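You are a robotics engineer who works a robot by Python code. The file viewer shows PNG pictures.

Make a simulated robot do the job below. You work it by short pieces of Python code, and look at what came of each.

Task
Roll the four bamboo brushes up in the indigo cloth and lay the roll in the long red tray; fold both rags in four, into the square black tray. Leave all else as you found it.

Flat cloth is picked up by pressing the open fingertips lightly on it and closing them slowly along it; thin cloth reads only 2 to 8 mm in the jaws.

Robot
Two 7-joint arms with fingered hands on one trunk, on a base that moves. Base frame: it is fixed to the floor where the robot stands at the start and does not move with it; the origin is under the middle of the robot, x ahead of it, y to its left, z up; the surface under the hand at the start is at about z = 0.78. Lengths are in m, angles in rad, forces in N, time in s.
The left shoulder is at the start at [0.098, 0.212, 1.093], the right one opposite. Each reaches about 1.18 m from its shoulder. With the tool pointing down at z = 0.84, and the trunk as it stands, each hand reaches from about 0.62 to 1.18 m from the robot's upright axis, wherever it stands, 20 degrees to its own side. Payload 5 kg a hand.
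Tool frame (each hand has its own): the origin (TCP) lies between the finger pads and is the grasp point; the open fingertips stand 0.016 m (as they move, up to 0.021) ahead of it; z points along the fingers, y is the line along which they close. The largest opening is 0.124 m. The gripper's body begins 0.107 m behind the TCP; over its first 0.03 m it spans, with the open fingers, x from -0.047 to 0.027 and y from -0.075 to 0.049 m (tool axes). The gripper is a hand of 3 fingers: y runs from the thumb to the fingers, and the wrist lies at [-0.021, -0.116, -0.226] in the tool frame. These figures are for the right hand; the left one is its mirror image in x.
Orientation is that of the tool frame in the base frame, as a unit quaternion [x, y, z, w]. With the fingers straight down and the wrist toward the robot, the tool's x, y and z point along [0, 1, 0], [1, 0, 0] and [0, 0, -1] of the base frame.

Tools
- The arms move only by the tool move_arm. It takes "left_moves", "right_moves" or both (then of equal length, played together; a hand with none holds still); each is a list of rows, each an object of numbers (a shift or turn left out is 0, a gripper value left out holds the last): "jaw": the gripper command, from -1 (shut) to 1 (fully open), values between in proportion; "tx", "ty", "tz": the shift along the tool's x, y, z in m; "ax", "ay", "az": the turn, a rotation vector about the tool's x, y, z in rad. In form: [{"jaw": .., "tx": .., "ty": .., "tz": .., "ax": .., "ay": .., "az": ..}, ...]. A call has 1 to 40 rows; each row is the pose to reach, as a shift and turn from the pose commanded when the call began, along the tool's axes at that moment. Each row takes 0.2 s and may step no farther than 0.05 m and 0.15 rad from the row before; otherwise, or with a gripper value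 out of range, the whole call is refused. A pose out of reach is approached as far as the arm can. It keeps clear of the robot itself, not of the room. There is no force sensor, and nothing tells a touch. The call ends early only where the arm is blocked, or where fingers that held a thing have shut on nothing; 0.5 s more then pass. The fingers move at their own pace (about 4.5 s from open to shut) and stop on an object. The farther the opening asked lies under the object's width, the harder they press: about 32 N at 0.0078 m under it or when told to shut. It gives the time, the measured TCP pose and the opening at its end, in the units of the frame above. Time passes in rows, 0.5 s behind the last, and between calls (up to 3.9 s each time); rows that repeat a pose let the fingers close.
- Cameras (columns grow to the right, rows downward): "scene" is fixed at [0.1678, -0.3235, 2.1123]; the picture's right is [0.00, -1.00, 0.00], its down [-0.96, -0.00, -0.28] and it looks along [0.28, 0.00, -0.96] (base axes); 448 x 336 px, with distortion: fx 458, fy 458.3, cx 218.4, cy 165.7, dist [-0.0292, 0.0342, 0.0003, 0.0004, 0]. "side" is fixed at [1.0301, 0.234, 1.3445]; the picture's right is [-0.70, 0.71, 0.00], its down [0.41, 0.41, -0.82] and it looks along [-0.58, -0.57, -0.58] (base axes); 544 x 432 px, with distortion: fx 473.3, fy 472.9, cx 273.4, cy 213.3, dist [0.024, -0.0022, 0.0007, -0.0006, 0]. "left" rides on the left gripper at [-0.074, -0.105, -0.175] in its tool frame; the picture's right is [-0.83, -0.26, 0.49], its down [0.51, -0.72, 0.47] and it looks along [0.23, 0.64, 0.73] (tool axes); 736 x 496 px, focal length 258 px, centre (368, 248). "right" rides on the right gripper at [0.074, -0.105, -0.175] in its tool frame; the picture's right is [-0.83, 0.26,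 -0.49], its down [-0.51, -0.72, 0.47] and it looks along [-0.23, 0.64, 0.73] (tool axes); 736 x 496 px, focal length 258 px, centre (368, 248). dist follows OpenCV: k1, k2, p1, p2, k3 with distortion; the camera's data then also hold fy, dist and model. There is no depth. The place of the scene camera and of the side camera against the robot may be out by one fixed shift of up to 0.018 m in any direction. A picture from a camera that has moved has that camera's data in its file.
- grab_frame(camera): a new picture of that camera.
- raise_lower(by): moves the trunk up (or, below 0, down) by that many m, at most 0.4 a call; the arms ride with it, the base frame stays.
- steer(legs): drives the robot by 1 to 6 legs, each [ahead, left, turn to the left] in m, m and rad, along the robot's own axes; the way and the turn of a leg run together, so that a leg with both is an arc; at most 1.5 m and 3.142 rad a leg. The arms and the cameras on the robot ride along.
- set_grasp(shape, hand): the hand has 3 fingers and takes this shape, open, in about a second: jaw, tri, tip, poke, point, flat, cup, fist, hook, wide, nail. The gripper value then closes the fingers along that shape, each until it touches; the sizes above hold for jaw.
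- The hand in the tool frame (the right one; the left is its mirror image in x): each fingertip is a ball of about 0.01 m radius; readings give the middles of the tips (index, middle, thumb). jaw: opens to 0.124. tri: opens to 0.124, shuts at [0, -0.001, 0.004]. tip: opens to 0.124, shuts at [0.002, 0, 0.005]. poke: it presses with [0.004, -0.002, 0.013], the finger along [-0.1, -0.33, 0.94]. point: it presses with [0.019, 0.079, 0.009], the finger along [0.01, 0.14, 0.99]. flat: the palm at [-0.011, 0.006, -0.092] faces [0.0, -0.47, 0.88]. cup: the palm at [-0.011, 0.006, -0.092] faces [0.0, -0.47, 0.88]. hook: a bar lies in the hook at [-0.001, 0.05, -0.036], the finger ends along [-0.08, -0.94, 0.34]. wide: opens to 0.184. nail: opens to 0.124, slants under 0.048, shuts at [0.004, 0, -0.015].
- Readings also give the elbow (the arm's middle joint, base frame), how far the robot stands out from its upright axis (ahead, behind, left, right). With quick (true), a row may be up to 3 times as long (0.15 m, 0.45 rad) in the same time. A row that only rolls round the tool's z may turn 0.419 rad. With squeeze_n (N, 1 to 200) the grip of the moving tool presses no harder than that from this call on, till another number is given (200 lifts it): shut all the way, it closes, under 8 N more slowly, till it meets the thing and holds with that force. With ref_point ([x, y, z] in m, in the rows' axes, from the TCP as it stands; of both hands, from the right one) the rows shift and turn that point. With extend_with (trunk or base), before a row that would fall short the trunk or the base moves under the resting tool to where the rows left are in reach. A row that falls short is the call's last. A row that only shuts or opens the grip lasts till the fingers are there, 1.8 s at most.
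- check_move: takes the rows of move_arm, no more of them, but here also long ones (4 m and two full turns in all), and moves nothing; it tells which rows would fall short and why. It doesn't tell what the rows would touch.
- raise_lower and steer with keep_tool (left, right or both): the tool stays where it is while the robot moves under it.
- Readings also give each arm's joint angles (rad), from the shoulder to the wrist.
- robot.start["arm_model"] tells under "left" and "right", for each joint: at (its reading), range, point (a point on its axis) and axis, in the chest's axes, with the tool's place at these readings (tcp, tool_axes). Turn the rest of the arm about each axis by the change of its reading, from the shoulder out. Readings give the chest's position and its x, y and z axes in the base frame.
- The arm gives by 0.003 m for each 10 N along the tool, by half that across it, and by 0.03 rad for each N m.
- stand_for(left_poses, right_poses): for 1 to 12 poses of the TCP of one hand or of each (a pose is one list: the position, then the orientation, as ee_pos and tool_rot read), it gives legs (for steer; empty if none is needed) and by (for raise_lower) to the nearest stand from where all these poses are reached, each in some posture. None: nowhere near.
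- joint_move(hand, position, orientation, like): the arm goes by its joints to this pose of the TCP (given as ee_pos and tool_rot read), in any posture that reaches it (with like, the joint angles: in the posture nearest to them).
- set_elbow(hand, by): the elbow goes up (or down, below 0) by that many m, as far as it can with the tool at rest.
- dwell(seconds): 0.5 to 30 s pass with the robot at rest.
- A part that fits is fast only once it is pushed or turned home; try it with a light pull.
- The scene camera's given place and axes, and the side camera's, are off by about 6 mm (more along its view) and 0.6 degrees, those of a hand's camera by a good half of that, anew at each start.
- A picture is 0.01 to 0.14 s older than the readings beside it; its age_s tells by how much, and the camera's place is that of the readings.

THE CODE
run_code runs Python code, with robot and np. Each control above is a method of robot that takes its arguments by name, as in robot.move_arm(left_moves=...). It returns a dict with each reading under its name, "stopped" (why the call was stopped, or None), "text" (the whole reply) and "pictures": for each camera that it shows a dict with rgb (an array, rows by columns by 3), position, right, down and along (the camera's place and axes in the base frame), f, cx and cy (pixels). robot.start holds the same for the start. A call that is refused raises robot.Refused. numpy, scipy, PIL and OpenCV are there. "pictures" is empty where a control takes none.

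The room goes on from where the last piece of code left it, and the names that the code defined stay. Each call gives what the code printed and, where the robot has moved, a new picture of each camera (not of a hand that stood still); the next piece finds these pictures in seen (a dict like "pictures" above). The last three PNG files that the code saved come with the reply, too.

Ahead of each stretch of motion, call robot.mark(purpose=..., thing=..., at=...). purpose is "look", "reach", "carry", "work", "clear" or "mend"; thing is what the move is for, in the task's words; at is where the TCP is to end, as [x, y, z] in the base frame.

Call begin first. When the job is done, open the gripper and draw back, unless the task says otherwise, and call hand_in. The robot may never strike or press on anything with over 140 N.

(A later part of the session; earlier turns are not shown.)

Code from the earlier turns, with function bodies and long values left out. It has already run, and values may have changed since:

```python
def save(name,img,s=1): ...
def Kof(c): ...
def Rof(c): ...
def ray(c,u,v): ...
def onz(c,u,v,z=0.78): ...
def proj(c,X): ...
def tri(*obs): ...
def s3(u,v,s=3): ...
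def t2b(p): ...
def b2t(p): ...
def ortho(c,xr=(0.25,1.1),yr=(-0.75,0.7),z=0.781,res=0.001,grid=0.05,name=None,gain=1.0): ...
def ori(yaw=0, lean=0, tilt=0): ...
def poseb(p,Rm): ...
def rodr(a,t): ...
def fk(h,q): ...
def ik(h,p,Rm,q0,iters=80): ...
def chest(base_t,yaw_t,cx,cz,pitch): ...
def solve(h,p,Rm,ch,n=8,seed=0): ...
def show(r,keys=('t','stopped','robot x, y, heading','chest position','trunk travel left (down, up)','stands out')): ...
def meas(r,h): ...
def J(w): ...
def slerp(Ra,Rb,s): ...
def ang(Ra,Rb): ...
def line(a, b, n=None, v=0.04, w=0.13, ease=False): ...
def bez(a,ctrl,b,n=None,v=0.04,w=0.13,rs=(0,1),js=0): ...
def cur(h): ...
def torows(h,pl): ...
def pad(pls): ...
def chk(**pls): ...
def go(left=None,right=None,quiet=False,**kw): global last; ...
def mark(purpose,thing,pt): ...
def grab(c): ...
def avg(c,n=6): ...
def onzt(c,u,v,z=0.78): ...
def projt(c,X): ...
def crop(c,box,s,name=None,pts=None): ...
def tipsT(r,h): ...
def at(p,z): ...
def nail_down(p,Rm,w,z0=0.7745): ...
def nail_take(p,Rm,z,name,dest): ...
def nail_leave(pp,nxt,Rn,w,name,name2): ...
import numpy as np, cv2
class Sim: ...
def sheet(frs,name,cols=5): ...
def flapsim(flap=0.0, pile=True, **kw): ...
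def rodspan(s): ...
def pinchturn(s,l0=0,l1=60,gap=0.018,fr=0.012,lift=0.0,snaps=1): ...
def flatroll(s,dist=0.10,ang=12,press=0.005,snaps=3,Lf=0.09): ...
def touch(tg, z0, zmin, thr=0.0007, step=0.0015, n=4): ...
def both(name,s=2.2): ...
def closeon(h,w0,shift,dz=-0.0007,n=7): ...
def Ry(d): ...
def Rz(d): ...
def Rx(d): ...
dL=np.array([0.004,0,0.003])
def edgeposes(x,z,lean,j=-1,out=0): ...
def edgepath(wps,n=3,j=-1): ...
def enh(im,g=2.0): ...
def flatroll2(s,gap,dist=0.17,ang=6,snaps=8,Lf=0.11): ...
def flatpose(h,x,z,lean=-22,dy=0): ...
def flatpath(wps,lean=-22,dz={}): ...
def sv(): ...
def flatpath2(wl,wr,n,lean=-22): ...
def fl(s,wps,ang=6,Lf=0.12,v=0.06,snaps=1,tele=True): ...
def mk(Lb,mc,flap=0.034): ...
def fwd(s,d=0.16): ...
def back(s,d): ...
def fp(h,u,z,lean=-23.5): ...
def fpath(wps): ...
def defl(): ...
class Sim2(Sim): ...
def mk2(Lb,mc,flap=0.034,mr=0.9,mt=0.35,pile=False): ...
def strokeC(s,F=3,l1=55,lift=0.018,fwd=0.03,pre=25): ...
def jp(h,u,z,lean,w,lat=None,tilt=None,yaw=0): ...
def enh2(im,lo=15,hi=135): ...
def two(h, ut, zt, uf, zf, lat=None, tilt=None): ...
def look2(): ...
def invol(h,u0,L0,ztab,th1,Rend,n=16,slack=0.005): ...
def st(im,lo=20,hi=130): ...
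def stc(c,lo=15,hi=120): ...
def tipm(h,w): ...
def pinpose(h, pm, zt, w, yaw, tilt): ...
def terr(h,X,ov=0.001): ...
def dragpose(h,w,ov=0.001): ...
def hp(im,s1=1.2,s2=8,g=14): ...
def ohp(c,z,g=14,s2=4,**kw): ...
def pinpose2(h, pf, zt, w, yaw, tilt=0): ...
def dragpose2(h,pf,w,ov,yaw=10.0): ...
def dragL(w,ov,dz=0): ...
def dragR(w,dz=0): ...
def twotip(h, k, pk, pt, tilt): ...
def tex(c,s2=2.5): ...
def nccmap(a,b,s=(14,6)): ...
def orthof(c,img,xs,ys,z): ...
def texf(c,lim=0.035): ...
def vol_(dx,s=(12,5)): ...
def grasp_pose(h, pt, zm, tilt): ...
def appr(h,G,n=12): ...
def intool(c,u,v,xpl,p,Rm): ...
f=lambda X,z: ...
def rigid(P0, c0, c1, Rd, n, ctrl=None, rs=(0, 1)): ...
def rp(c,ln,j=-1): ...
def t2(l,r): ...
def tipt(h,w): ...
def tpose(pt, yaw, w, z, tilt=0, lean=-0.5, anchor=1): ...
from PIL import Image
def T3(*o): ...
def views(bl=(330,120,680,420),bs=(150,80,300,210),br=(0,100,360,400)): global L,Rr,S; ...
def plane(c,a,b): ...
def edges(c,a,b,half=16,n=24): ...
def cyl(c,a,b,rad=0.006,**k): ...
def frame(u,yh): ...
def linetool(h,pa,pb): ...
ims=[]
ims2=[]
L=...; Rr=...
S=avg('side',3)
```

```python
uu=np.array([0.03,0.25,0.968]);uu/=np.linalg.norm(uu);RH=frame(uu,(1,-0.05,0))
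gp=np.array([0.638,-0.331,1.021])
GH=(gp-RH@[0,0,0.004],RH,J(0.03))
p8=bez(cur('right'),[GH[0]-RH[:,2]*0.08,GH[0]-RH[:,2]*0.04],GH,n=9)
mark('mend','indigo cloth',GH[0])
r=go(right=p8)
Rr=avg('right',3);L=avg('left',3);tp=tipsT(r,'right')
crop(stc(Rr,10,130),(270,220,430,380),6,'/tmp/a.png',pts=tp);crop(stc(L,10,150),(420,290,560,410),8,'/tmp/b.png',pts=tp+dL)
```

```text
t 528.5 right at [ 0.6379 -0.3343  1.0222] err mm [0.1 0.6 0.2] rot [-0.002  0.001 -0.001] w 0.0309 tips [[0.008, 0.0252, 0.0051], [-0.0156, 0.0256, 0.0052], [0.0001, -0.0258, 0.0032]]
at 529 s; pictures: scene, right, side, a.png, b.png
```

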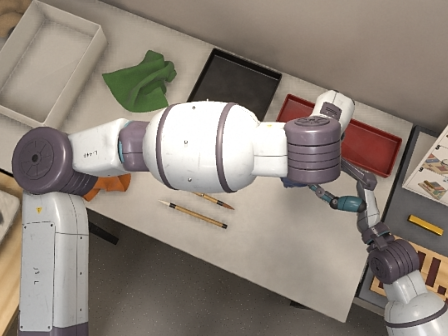

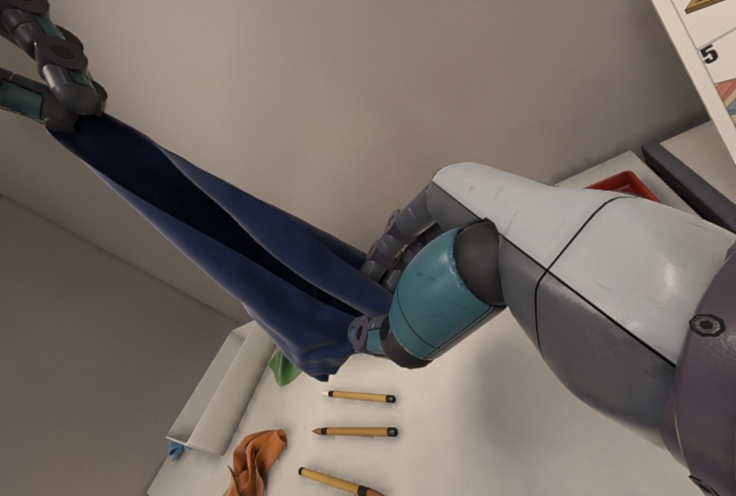

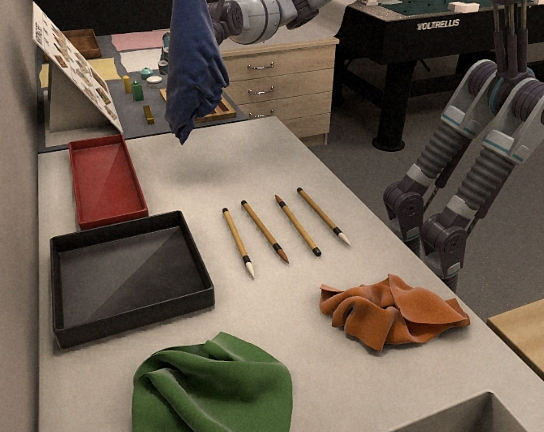

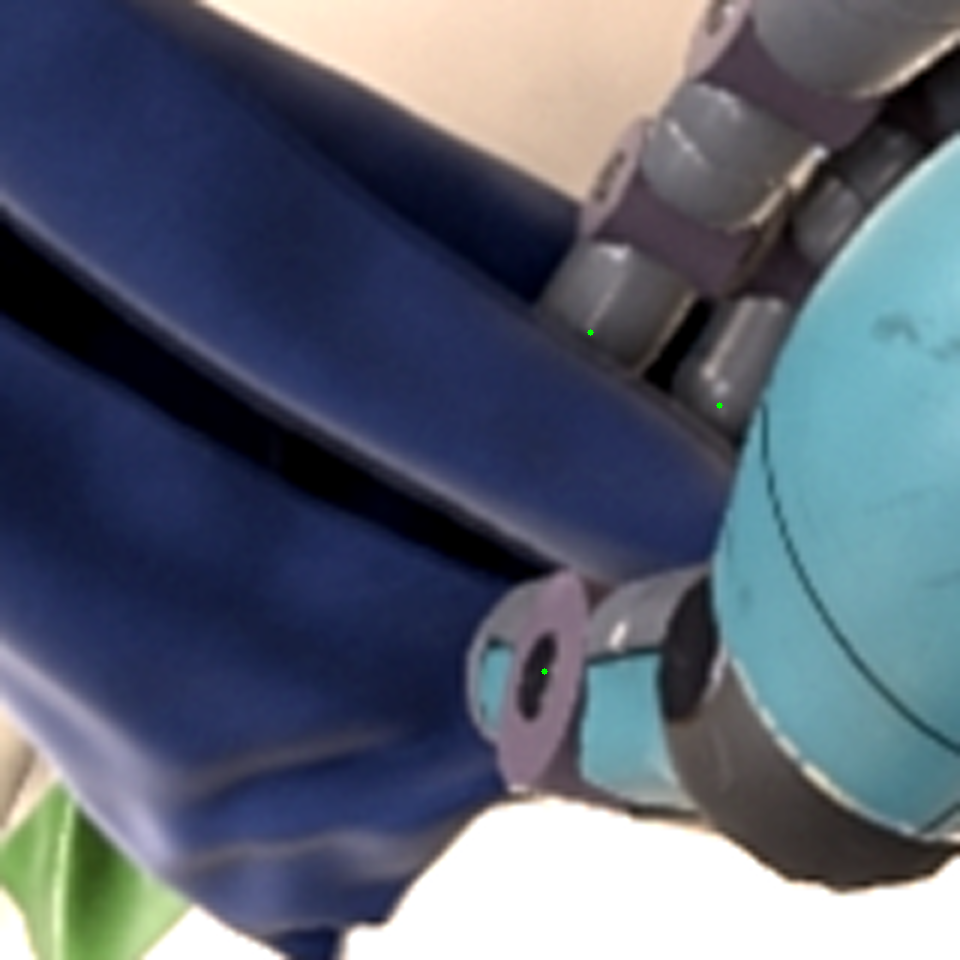

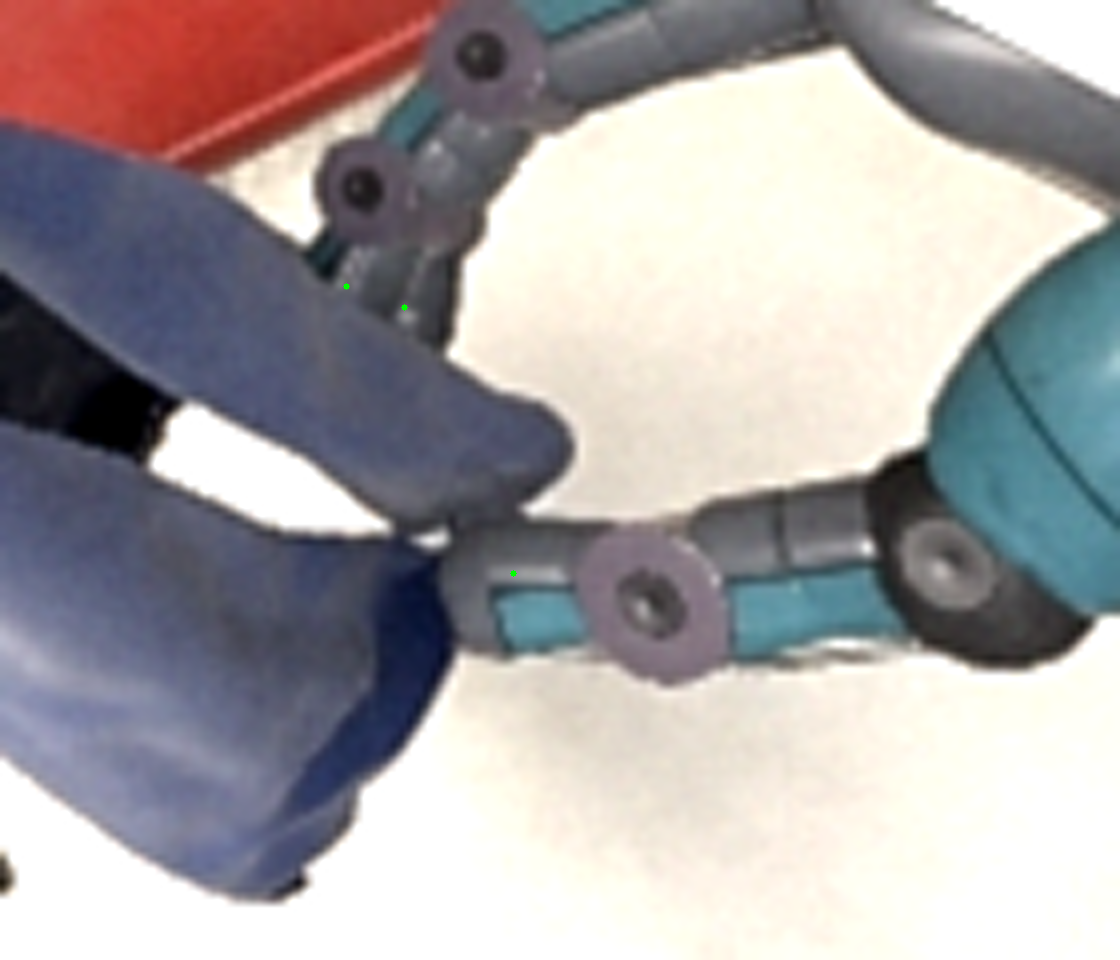

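```python
G5=GH[0]+RH[:,2]*0.003
r=go(right=[(G5,RH,J(0.022)),(G5,RH,J(0.015)),(G5,RH,-1),(G5,RH,-1)],squeeze_n=25)
u2=np.array([0.02,0.55,0.835]);u2/=np.linalg.norm(u2);R2=frame(u2,(1,-0.03,0))
T2=(np.array([0.642,-0.40,1.045]),R2,-1)
r=go(right=bez(cur('right'),[(0.64,-0.37,1.028)],T2,n=6))
Rr=grab('right');L=grab('left');S=grab('side')
crop(stc(Rr,10,130),(30,60,440,420),3,'/tmp/a.png');crop(stc(L,10,150),(360,270,600,440),5,'/tmp/b.png')
```

```text
t 530.6 right at [ 0.6378 -0.3311  1.021 ] err mm [-0.1  0.8 -0.3] rot [-0.002  0.001 -0.001] w 0.0072 tips [[0.01, 0.0097, 0.004], [-0.0147, 0.0078, 0.0021], [0.001, -0.0038, 0.0007]]
t 532.5 right at [ 0.6414 -0.3996  1.0451] err mm [-0.6  0.4  0.1] rot [ 0.002  0.005 -0.003] w 0.001 tips [[0.0095, 0.0079, 0.0047], [-0.0166, 0.0061, 0.0027], [-0.0008, -0.0053, 0.0004]]
at 533 s; pictures: scene, right, side, a.png, b.png
```

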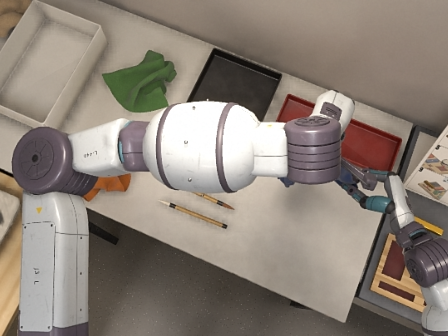

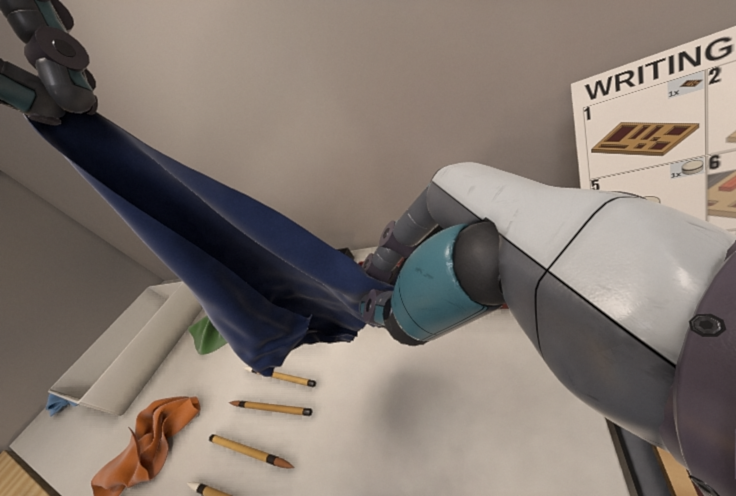

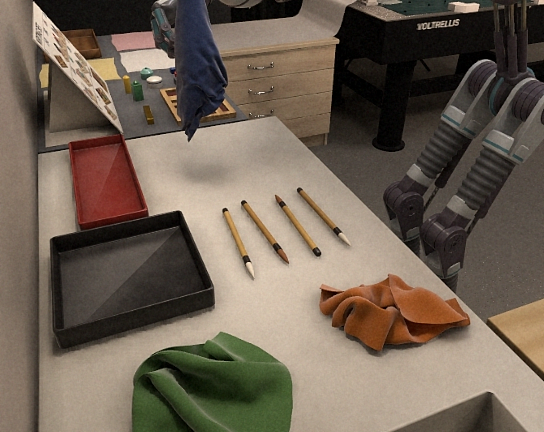

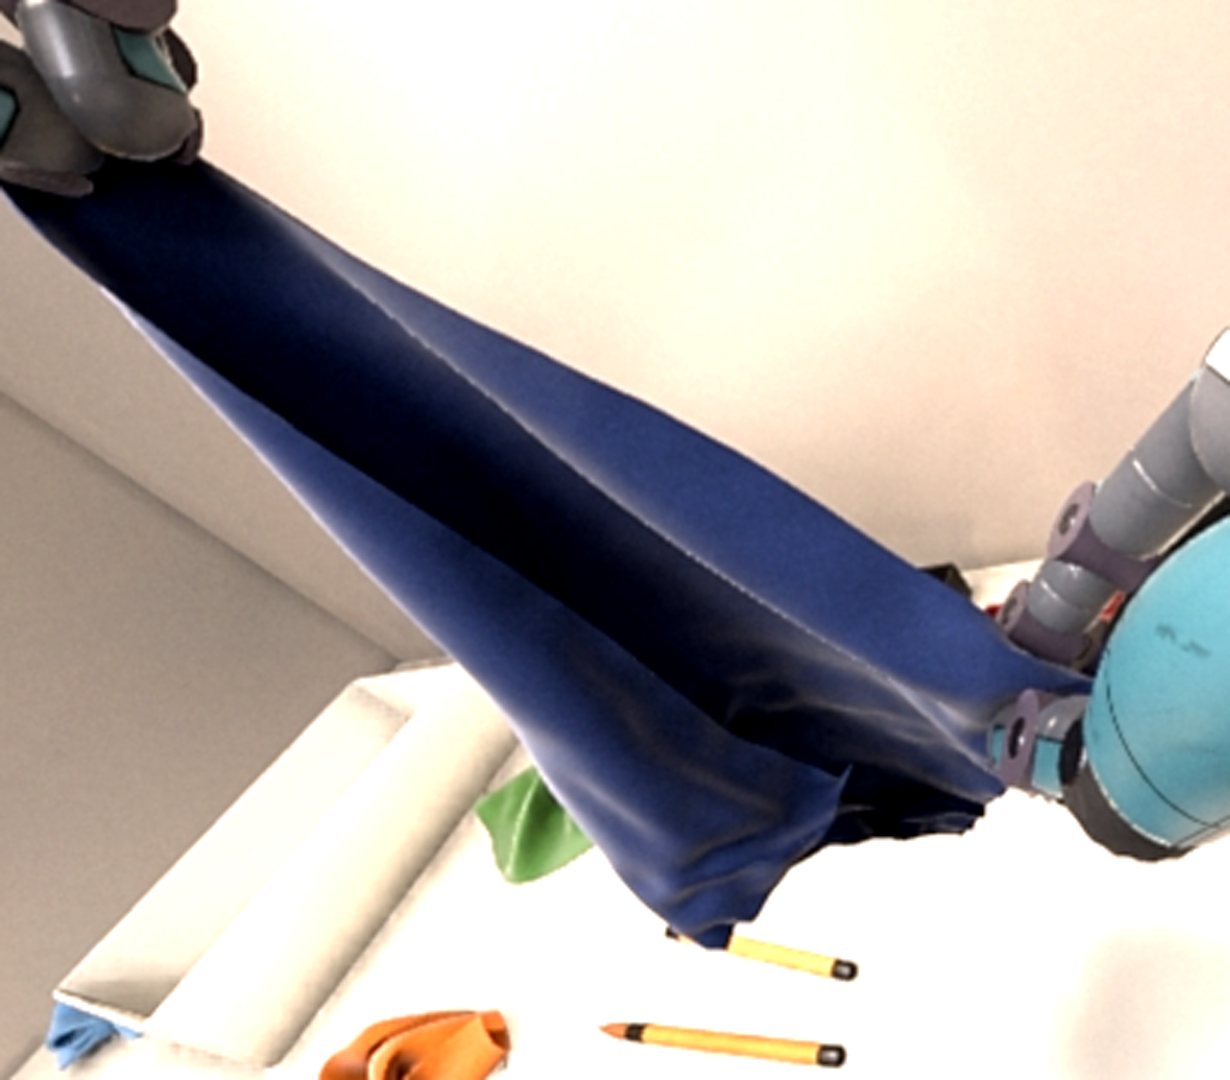

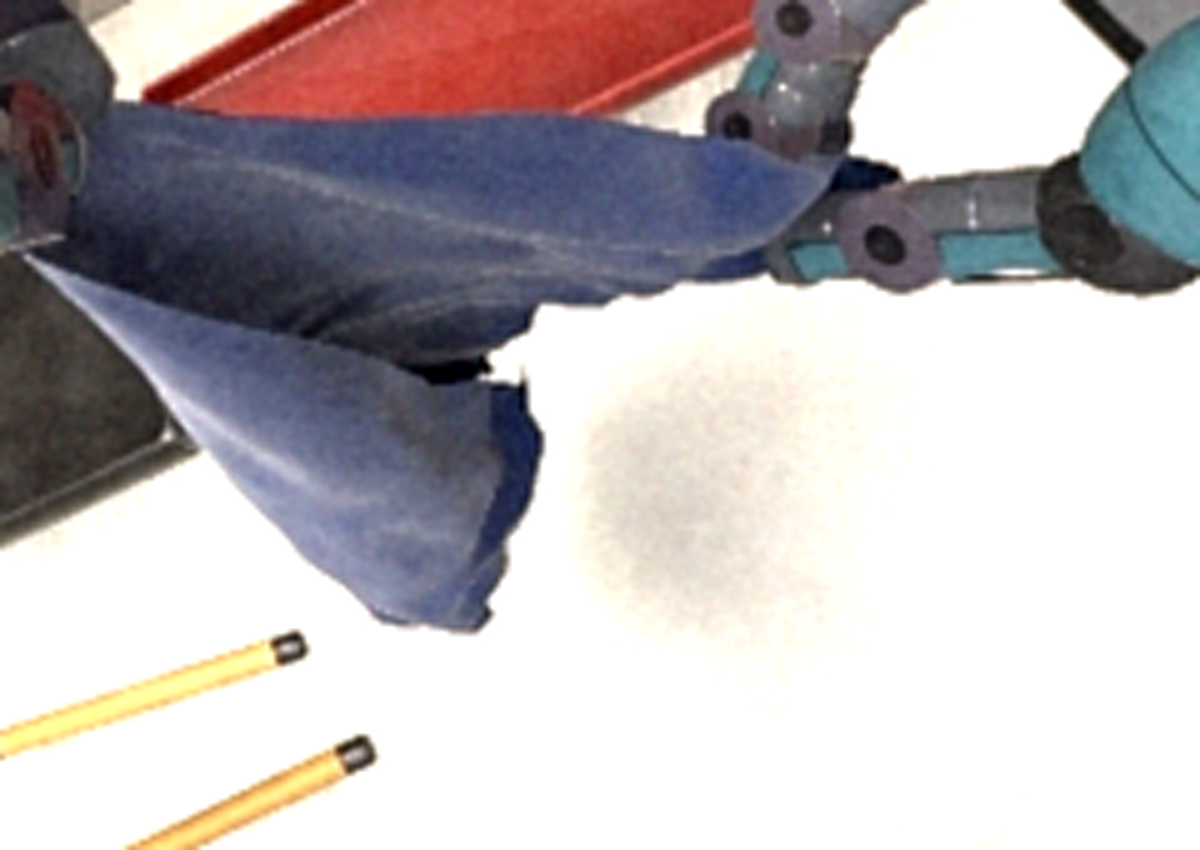

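```python
print(ori(0,0,10).round(2))
pL,RL,_=cur('left');pR,RR,_=cur('right')
d0=np.linalg.norm(pL-dL-pR);c0=(pL-dL+pR)/2;th0=np.arctan2((pL-dL-pR)[2],(pL-pR)[1]);print(d0,np.degrees(th0))
c1=np.array([0.725,-0.345,1.10]);d1=0.238;n=14
RLe=ori(0,-1.5);RRe=ori(0,-1.5)
pl=[];pr=[]
for i in range(1,n+1):
    s=i/n;s=0.4*s+0.6*s*s*(3-2*s);c=c0+(c1-c0)*s;th=th0*(1-s);d=d0+(d1-d0)*s;e=np.array([0,np.cos(th),np.sin(th)])*d/2
    pl.append((c+e+dL,slerp(RL,RLe,s),-1));pr.append((c-e,slerp(RR,RRe,s),-1))
c=chk(left=pl,right=pr)
if 'every row' in c['text']:
    mark('mend','indigo cloth',pr[-1][0])
    r=go(left=pl,right=pr)
    Rr=avg('right',3);L=avg('left',3);S=grab('side')
    crop(stc(Rr,10,130),(30,150,440,496),3,'/tmp/a.png');crop(stc(L,10,130),(330,150,736,496),3,'/tmp/b.png');crop(stc(S,10,150),(70,0,270,210),5,'/tmp/c.png')
```

```text
[[ 0.    1.    0.  ]
 [ 0.98  0.   -0.17]
 [-0.17  0.   -0.98]]
0.23244354153213223 60.346840790414085
CHECK every row is in reach
left fingertips at the last pose, as now bent (base frame): [[0.584, -0.51, 1.099], [0.594, -0.489, 1.099], [0.578, -0.497, 1.104]]
right fingertips at the last pose, as now bent (base frame): [[0.49, -0.708, 1.096], [0.476, -0.732, 1.097], [0.473, -0.713, 1.099]]
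t 538.7 left at [ 0.7293 -0.2256  1.1027] err mm [ 0.3  0.4 -0.3] rot [-0.003  0.004 -0.   ] w 0.0042 tips [[-0.0068, 0.0102, 0.004], [0.0161, 0.0112, 0.0045], [0.0019, 0.0005, -0.0004]]
t 538.7 right at [ 0.7253 -0.462   1.0998] err mm [ 0.3  2.  -0.2] rot [ 0.    -0.003 -0.005] w 0.0 tips [[0.0112, 0.0082, 0.0051], [-0.016, 0.0053, 0.0039], [-0.0001, -0.0034, 0.0011]]
at 540 s; pictures: scene, right, left, side, a.png, b.png, c.png
```

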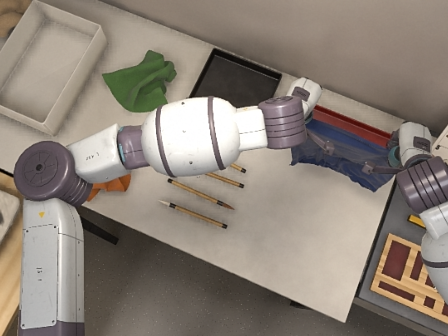

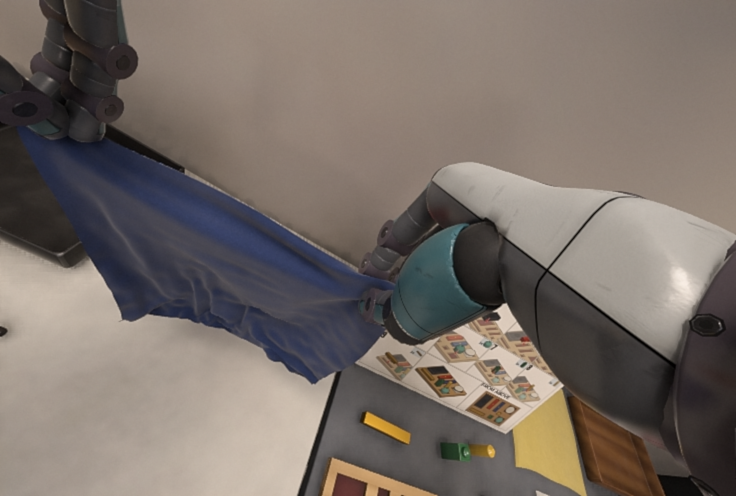

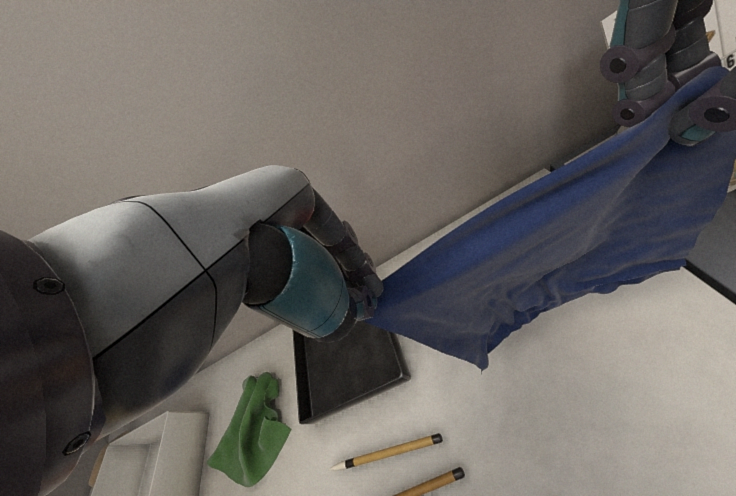

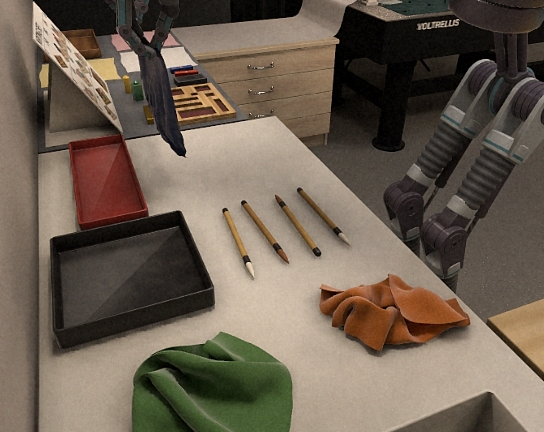

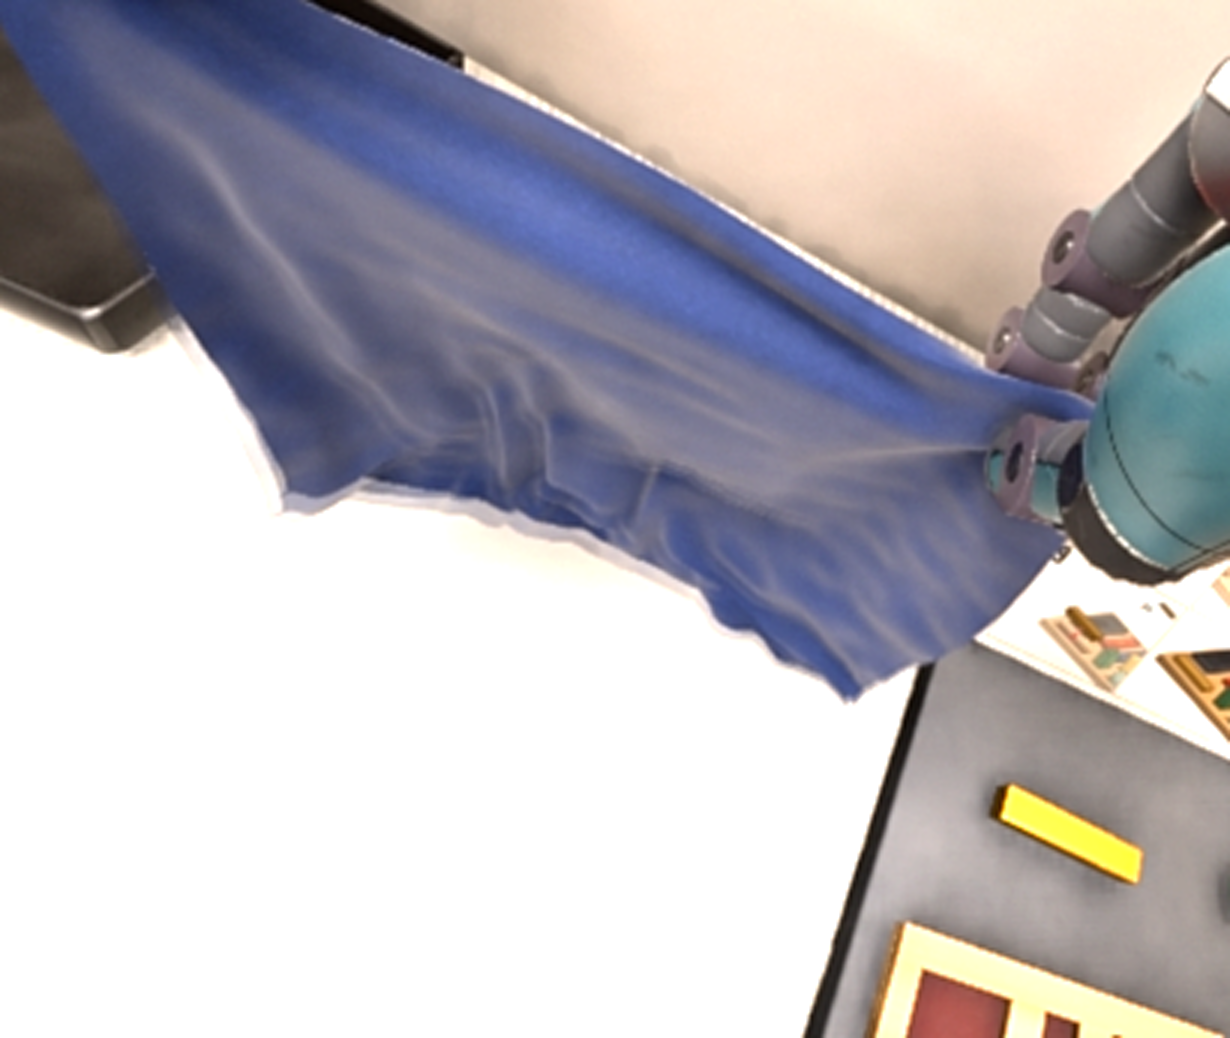

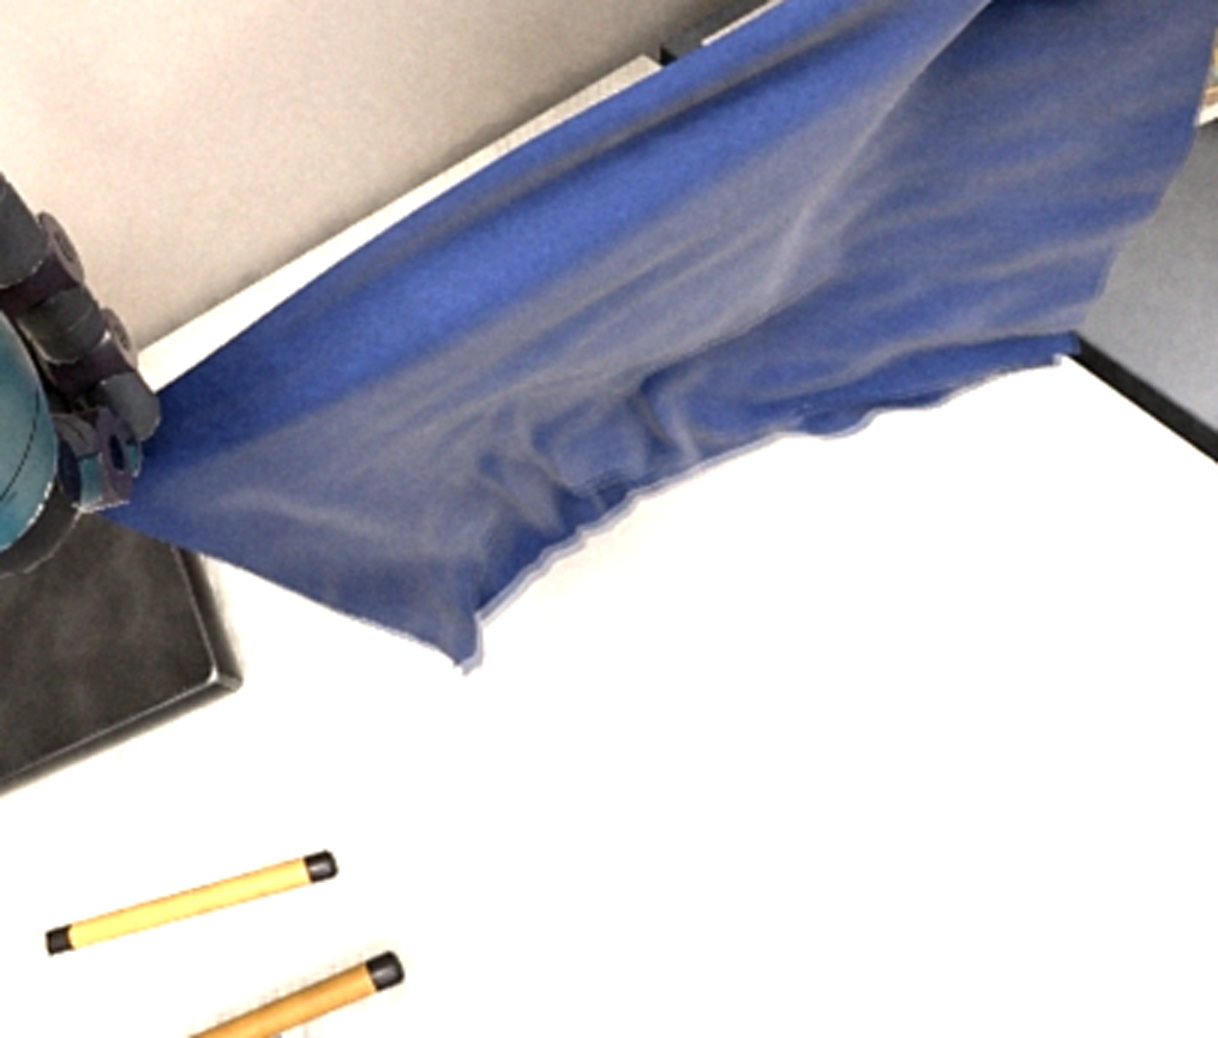

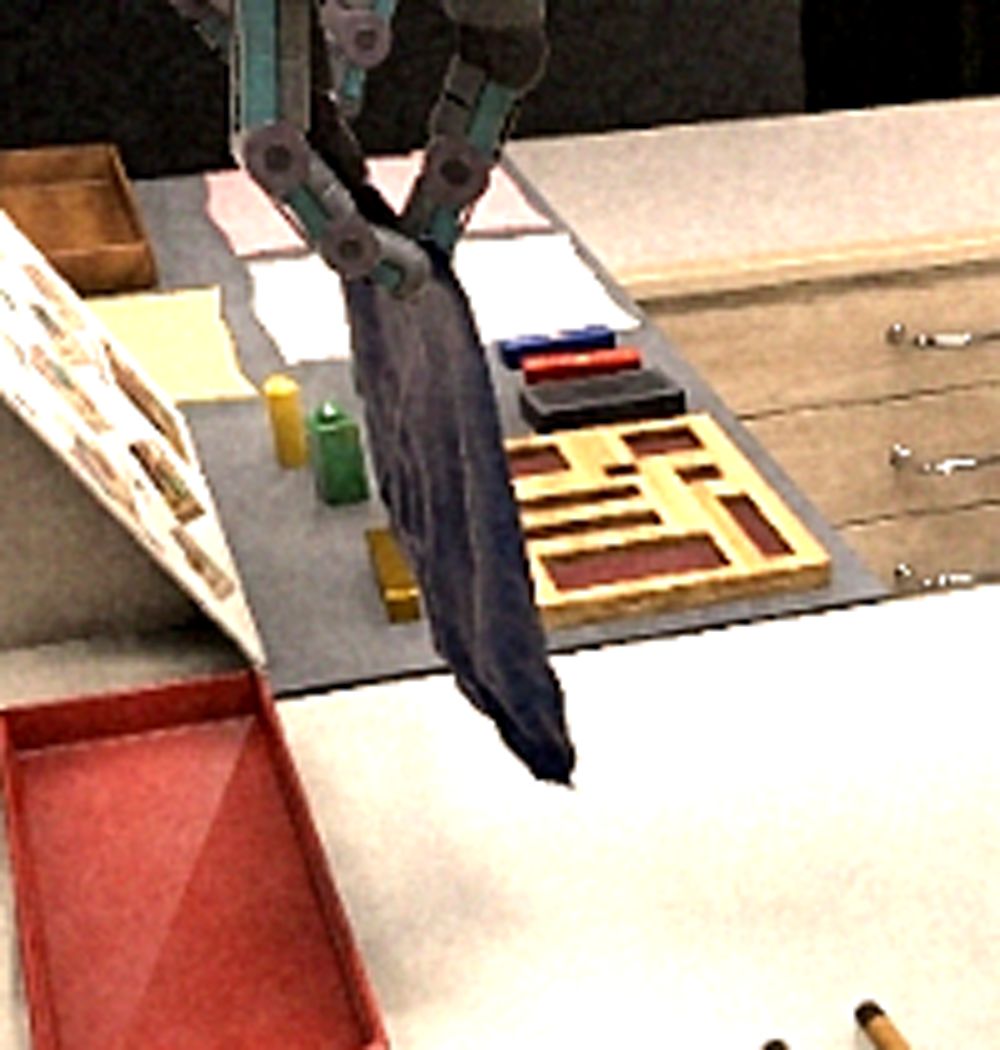

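```python
Rr=avg('right',3);L=avg('left',3);S=avg('side',3)
crop(stc(Rr,10,130),(100,270,340,400),5,'/tmp/a.png');crop(stc(L,10,130),(460,230,710,390),5,'/tmp/b.png')
print('left corner',T3((Rr,124,319),(L,484.5,372)),T3((S,184,156.5),(L,484.5,372)))
print('right corner',T3((Rr,313,383),(L,684,268)))
print('mid',T3((Rr,247,338),(L,556,305)),T3((Rr,265,350),(L,592,294)))
```

```text
left corner (array([ 0.6864, -0.2657,  0.8811]), [0.0011, 0.0011]) (array([ 0.6932, -0.265 ,  0.8642]), [0.0028, 0.0028])
right corner (array([ 0.6943, -0.4925,  0.9205]), [0.0016, 0.0016])
mid (array([ 0.7343, -0.3957,  0.8362]), [0.0023, 0.0023]) (array([ 0.7146, -0.4229,  0.8909]), [0.0019, 0.0019])
at 546 s; pictures: a.png, b.png
```

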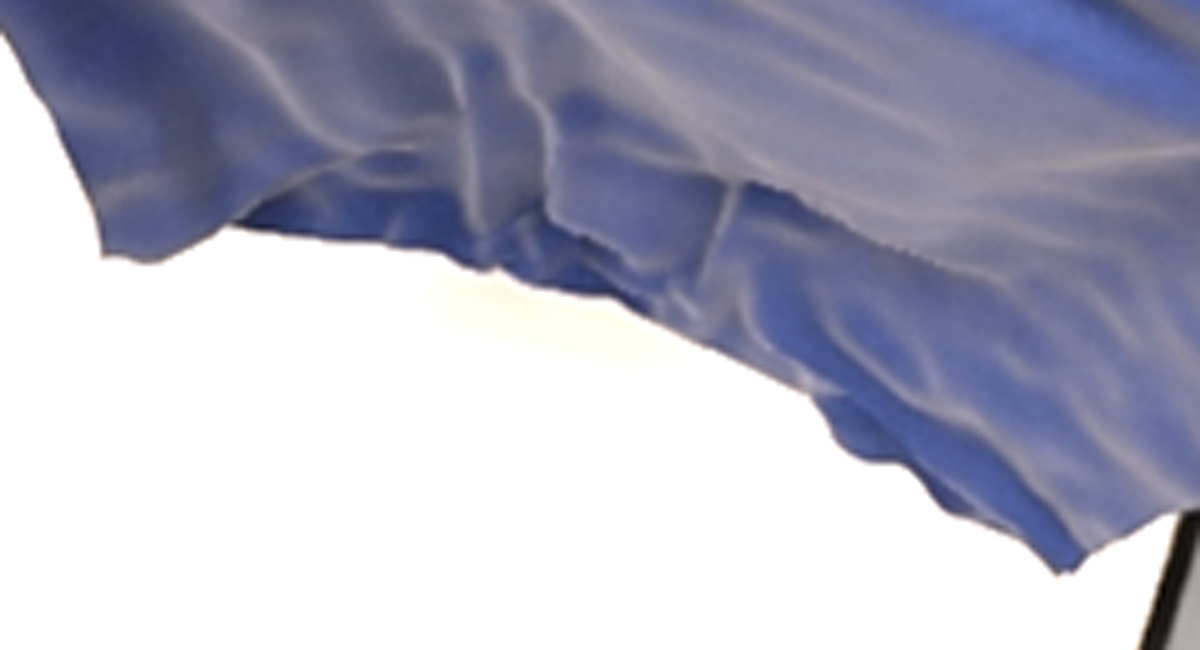

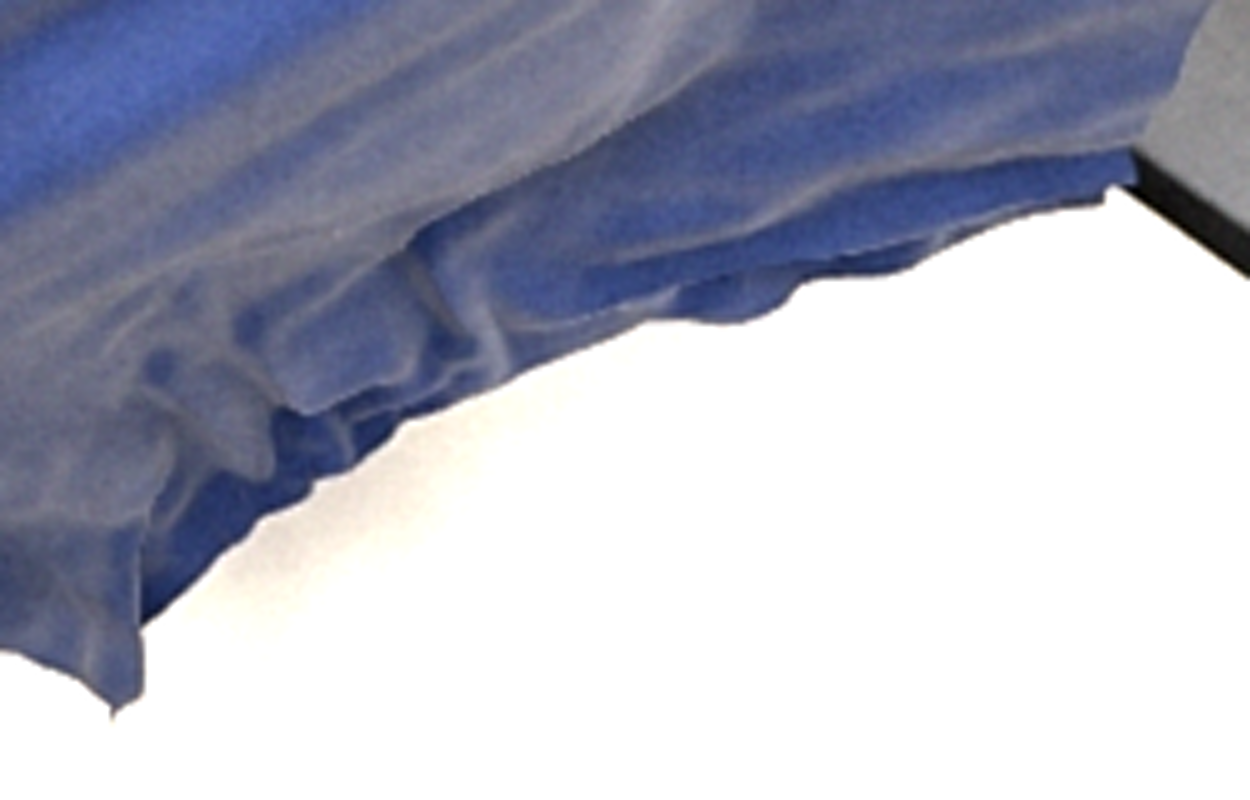

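```python
yc=-0.35;dsp=0.233
ctr=[(0.725,1.10),(0.752,1.07),(0.765,1.04),(0.757,1.015),(0.73,1.005),(0.695,0.995),(0.66,0.978),(0.625,0.956),(0.595,0.93),(0.568,0.902),(0.545,0.873),(0.527,0.846),(0.51,0.826),(0.495,0.815),(0.482,0.81),(0.474,0.808)]
pl=[];pr=[]
for i,(x,z) in enumerate(ctr[1:],1):
    ln=-1.5-26.5*np.clip((i-3)/10,0,1);s=min(1,i/2);y=-0.345+(yc+0.345)*s;d=0.238+(dsp-0.238)*s
    pl.append((np.array([x,y+d/2,z])+dL,ori(0,ln),-1));pr.append((np.array([x,y-d/2,z]),ori(0,ln),-1))
print(ori(0,-28)[:,2])
c=chk(left=pl,right=pr)
if 'every row' in c['text']:
    mark('mend','indigo cloth',pr[-1][0])
    r=go(left=pl,right=pr)
    C=avg('scene',3);S=grab('side')
    ortho(stc(C,10,200),xr=(0.38,0.95),yr=(-0.6,0.1),res=0.0006,name='/tmp/a.png');crop(stc(S,10,200),(120,60,340,220),5,'/tmp/b.png')
```

```text
[ 0.4695  0.     -0.8829]
CHECK every row is in reach
left fingertips at the last pose, as now bent (base frame): [[0.351, -0.416, 0.812], [0.361, -0.396, 0.813], [0.344, -0.404, 0.812]]
right fingertips at the last pose, as now bent (base frame): [[0.26, -0.611, 0.807], [0.246, -0.634, 0.808], [0.244, -0.616, 0.805]]
t 553.5 left at [ 0.4777 -0.233   0.8112] err mm [-0.3  0.5  0.2] rot [-0.004  0.002 -0.003] w 0.0042 tips [[-0.0068, 0.0102, 0.004], [0.0145, 0.0109, 0.0025], [0.001, -0.0003, -0.001]]
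t 553.5 right at [ 0.474  -0.4663  0.8086] err mm [-0.   0.2  0.6] rot [-0.002 -0.005  0.001] w 0.0 tips [[0.0109, 0.0081, 0.0038], [-0.016, 0.0053, 0.0039], [-0.0001, -0.0034, 0.0011]]
at 554 s; pictures: scene, right, left, side, a.png, b.png
```

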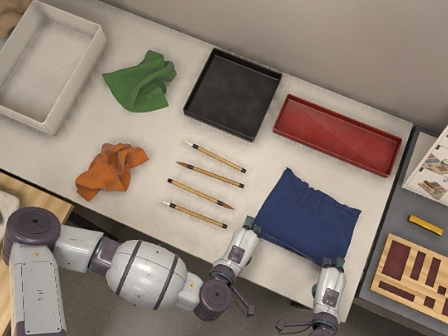

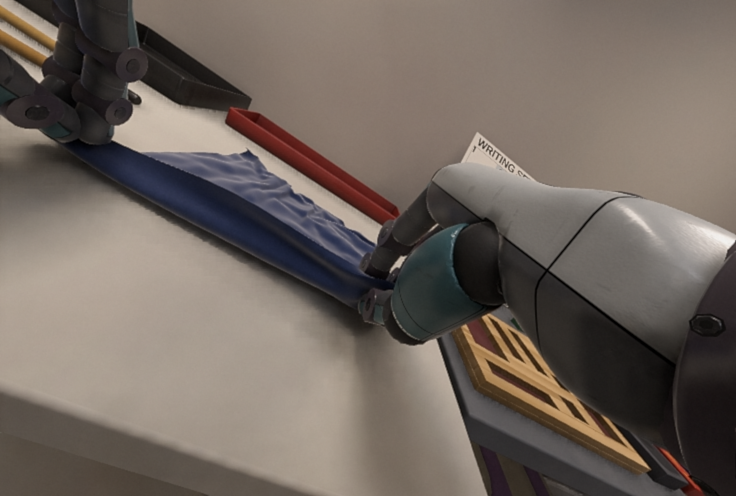

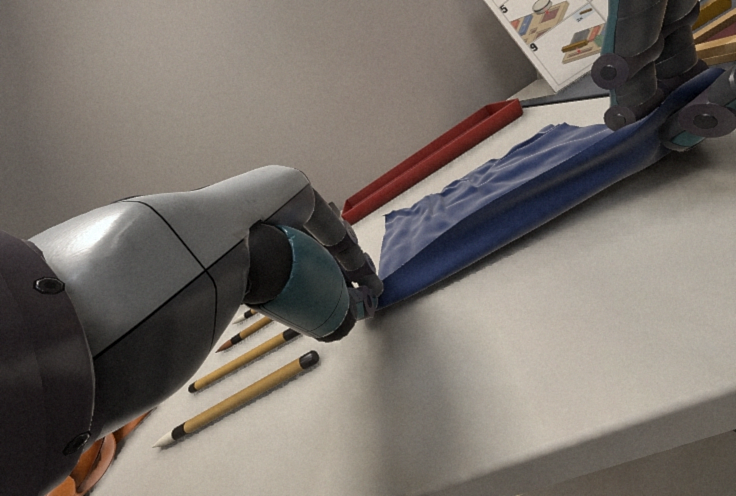

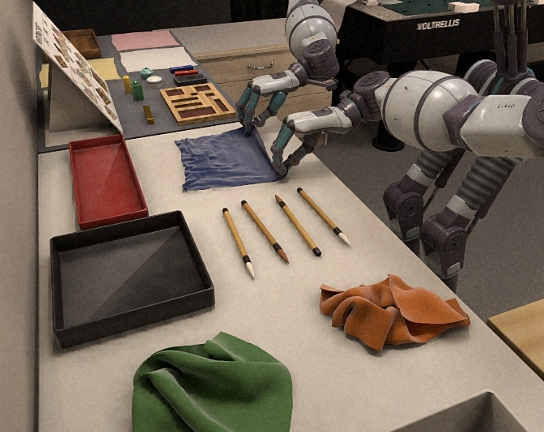

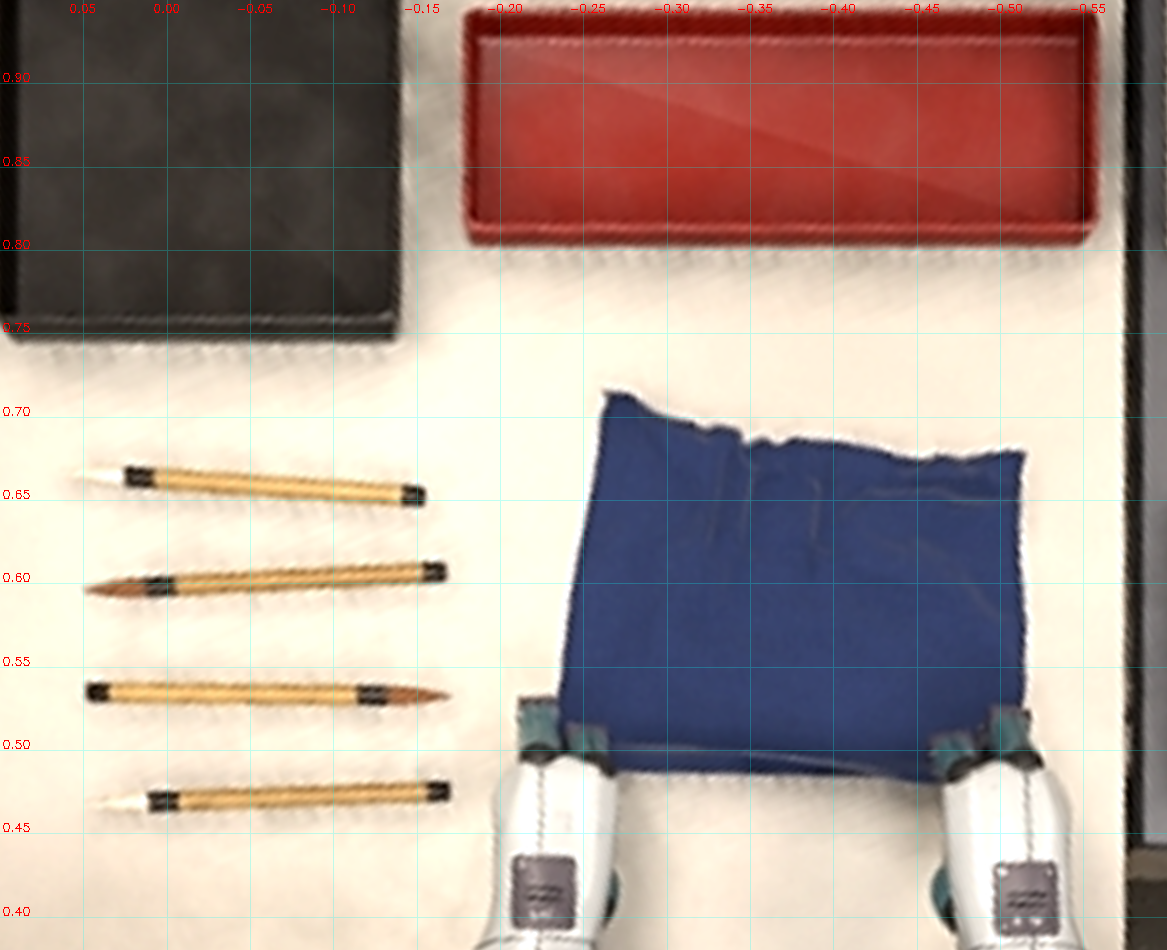

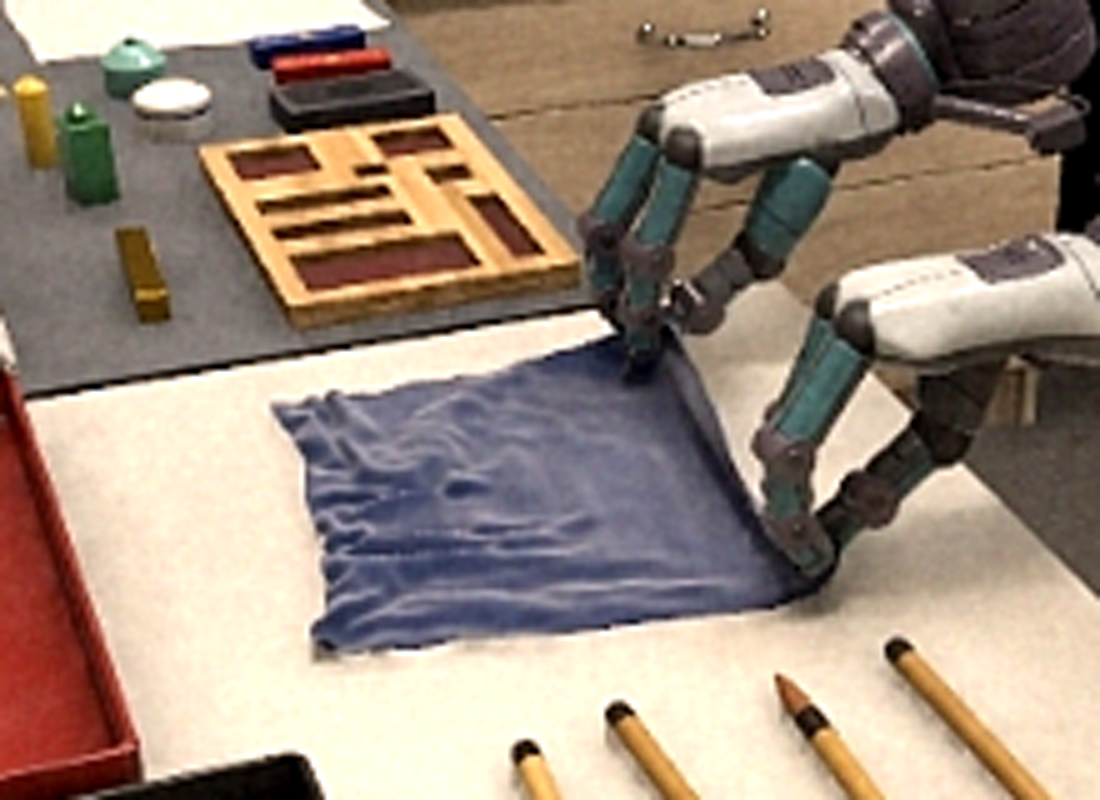

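```python
PL={}
for h in ('left','right'):
    p,Rm,j=cur(h);t=tipm(h,0.0);f0=p+Rm@((t[0]+t[1])/2);dz=0.003 if h=='left' else 0
    out=[]
    seq=[(0,0.0,0.014,0.0),(0,0.0,0.018,0.0),(-0.002,-0.004,0.02,0),(-0.007,-0.009,0.02,0),(-0.015,-0.0125,0.02,0.001),(-0.025,-0.0135,0.02,0.001),(-0.035,-0.0135,0.02,0.001),(-0.045,-0.012,0.02,0.003),(-0.052,-0.002,0.02,0.012),(-0.054,0.02,0.02,0.033),(-0.05,0.05,0.02,0.062)]
    for dx,dzz,w,dt in seq:
        Q,ln=pinpose2(h,f0+[dx,0,dzz],0.7935+dz+dt,w,0);out.append(Q)
    print(h,f0,[round(np.degrees(np.arcsin(q[1][0,2]))) for q in out],out[-3][0])
    PL[h]=out
c=chk(**PL)
```

```text
left [ 0.489  -0.2298  0.8112] [27, 24, 17, 9, 3, 2, 2, 1, 2, 4, 5] [ 0.417  -0.2335  0.8133]
right [ 0.485  -0.4701  0.8082] [27, 24, 17, 9, 3, 2, 2, 1, 2, 4, 5] [ 0.413  -0.4665  0.8103]
CHECK every row is in reach
left fingertips at the last pose, as now bent (base frame): [[0.296, -0.392, 0.861], [0.306, -0.373, 0.862], [0.29, -0.381, 0.865]]
right fingertips at the last pose, as now bent (base frame): [[0.205, -0.587, 0.858], [0.191, -0.61, 0.859], [0.189, -0.592, 0.86]]
at 559 s; pictures: scene, side
```

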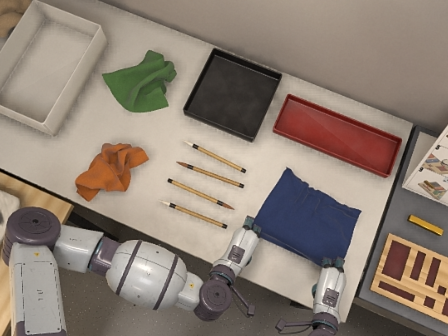

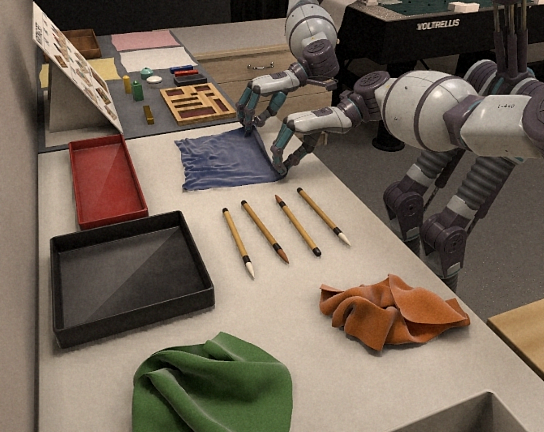

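```python
def dens(PL,v=0.045,w=0.135):
    PL=pad(PL);prev={h:cur(h) for h in PL};out={h:[] for h in PL}
    for i in range(len(next(iter(PL.values())))):
        n=max(int(np.ceil(max(np.linalg.norm(PL[h][i][0]-prev[h][0])/v,ang(PL[h][i][1],prev[h][1])/w,1e-6))) for h in PL)
        for h in PL: out[h]+=line(prev[h],PL[h][i],n=n);prev[h]=PL[h][i]
    return out
mark('clear','indigo cloth',PL['right'][-1][0])
r=go(**dens(PL))
C=avg('scene',3);S=avg('side',3)
ortho(stc(C,10,200),xr=(0.38,0.85),yr=(-0.6,0.1),res=0.0006,name='/tmp/a.png');crop(stc(S,10,200),(150,90,330,220),6,'/tmp/b.png')
```

```text
t 561.7 left at [ 0.4183 -0.233   0.8644] err mm [-0.5  0.5  0.1] rot [-0.002  0.004 -0.001] w 0.0205 tips [[-0.0083, 0.0201, 0.0055], [0.0154, 0.0195, 0.005], [-0.0002, -0.0202, 0.0031]]
t 561.7 right at [ 0.4147 -0.4662  0.8611] err mm [-0.2  0.3 -0.2] rot [-0.001 -0.002  0.004] w 0.0189 tips [[0.0079, 0.0202, 0.0045], [-0.0149, 0.0201, 0.0052], [0.0004, -0.0215, 0.0049]]
at 562 s; pictures: scene, right, left, side, a.png, b.png
```

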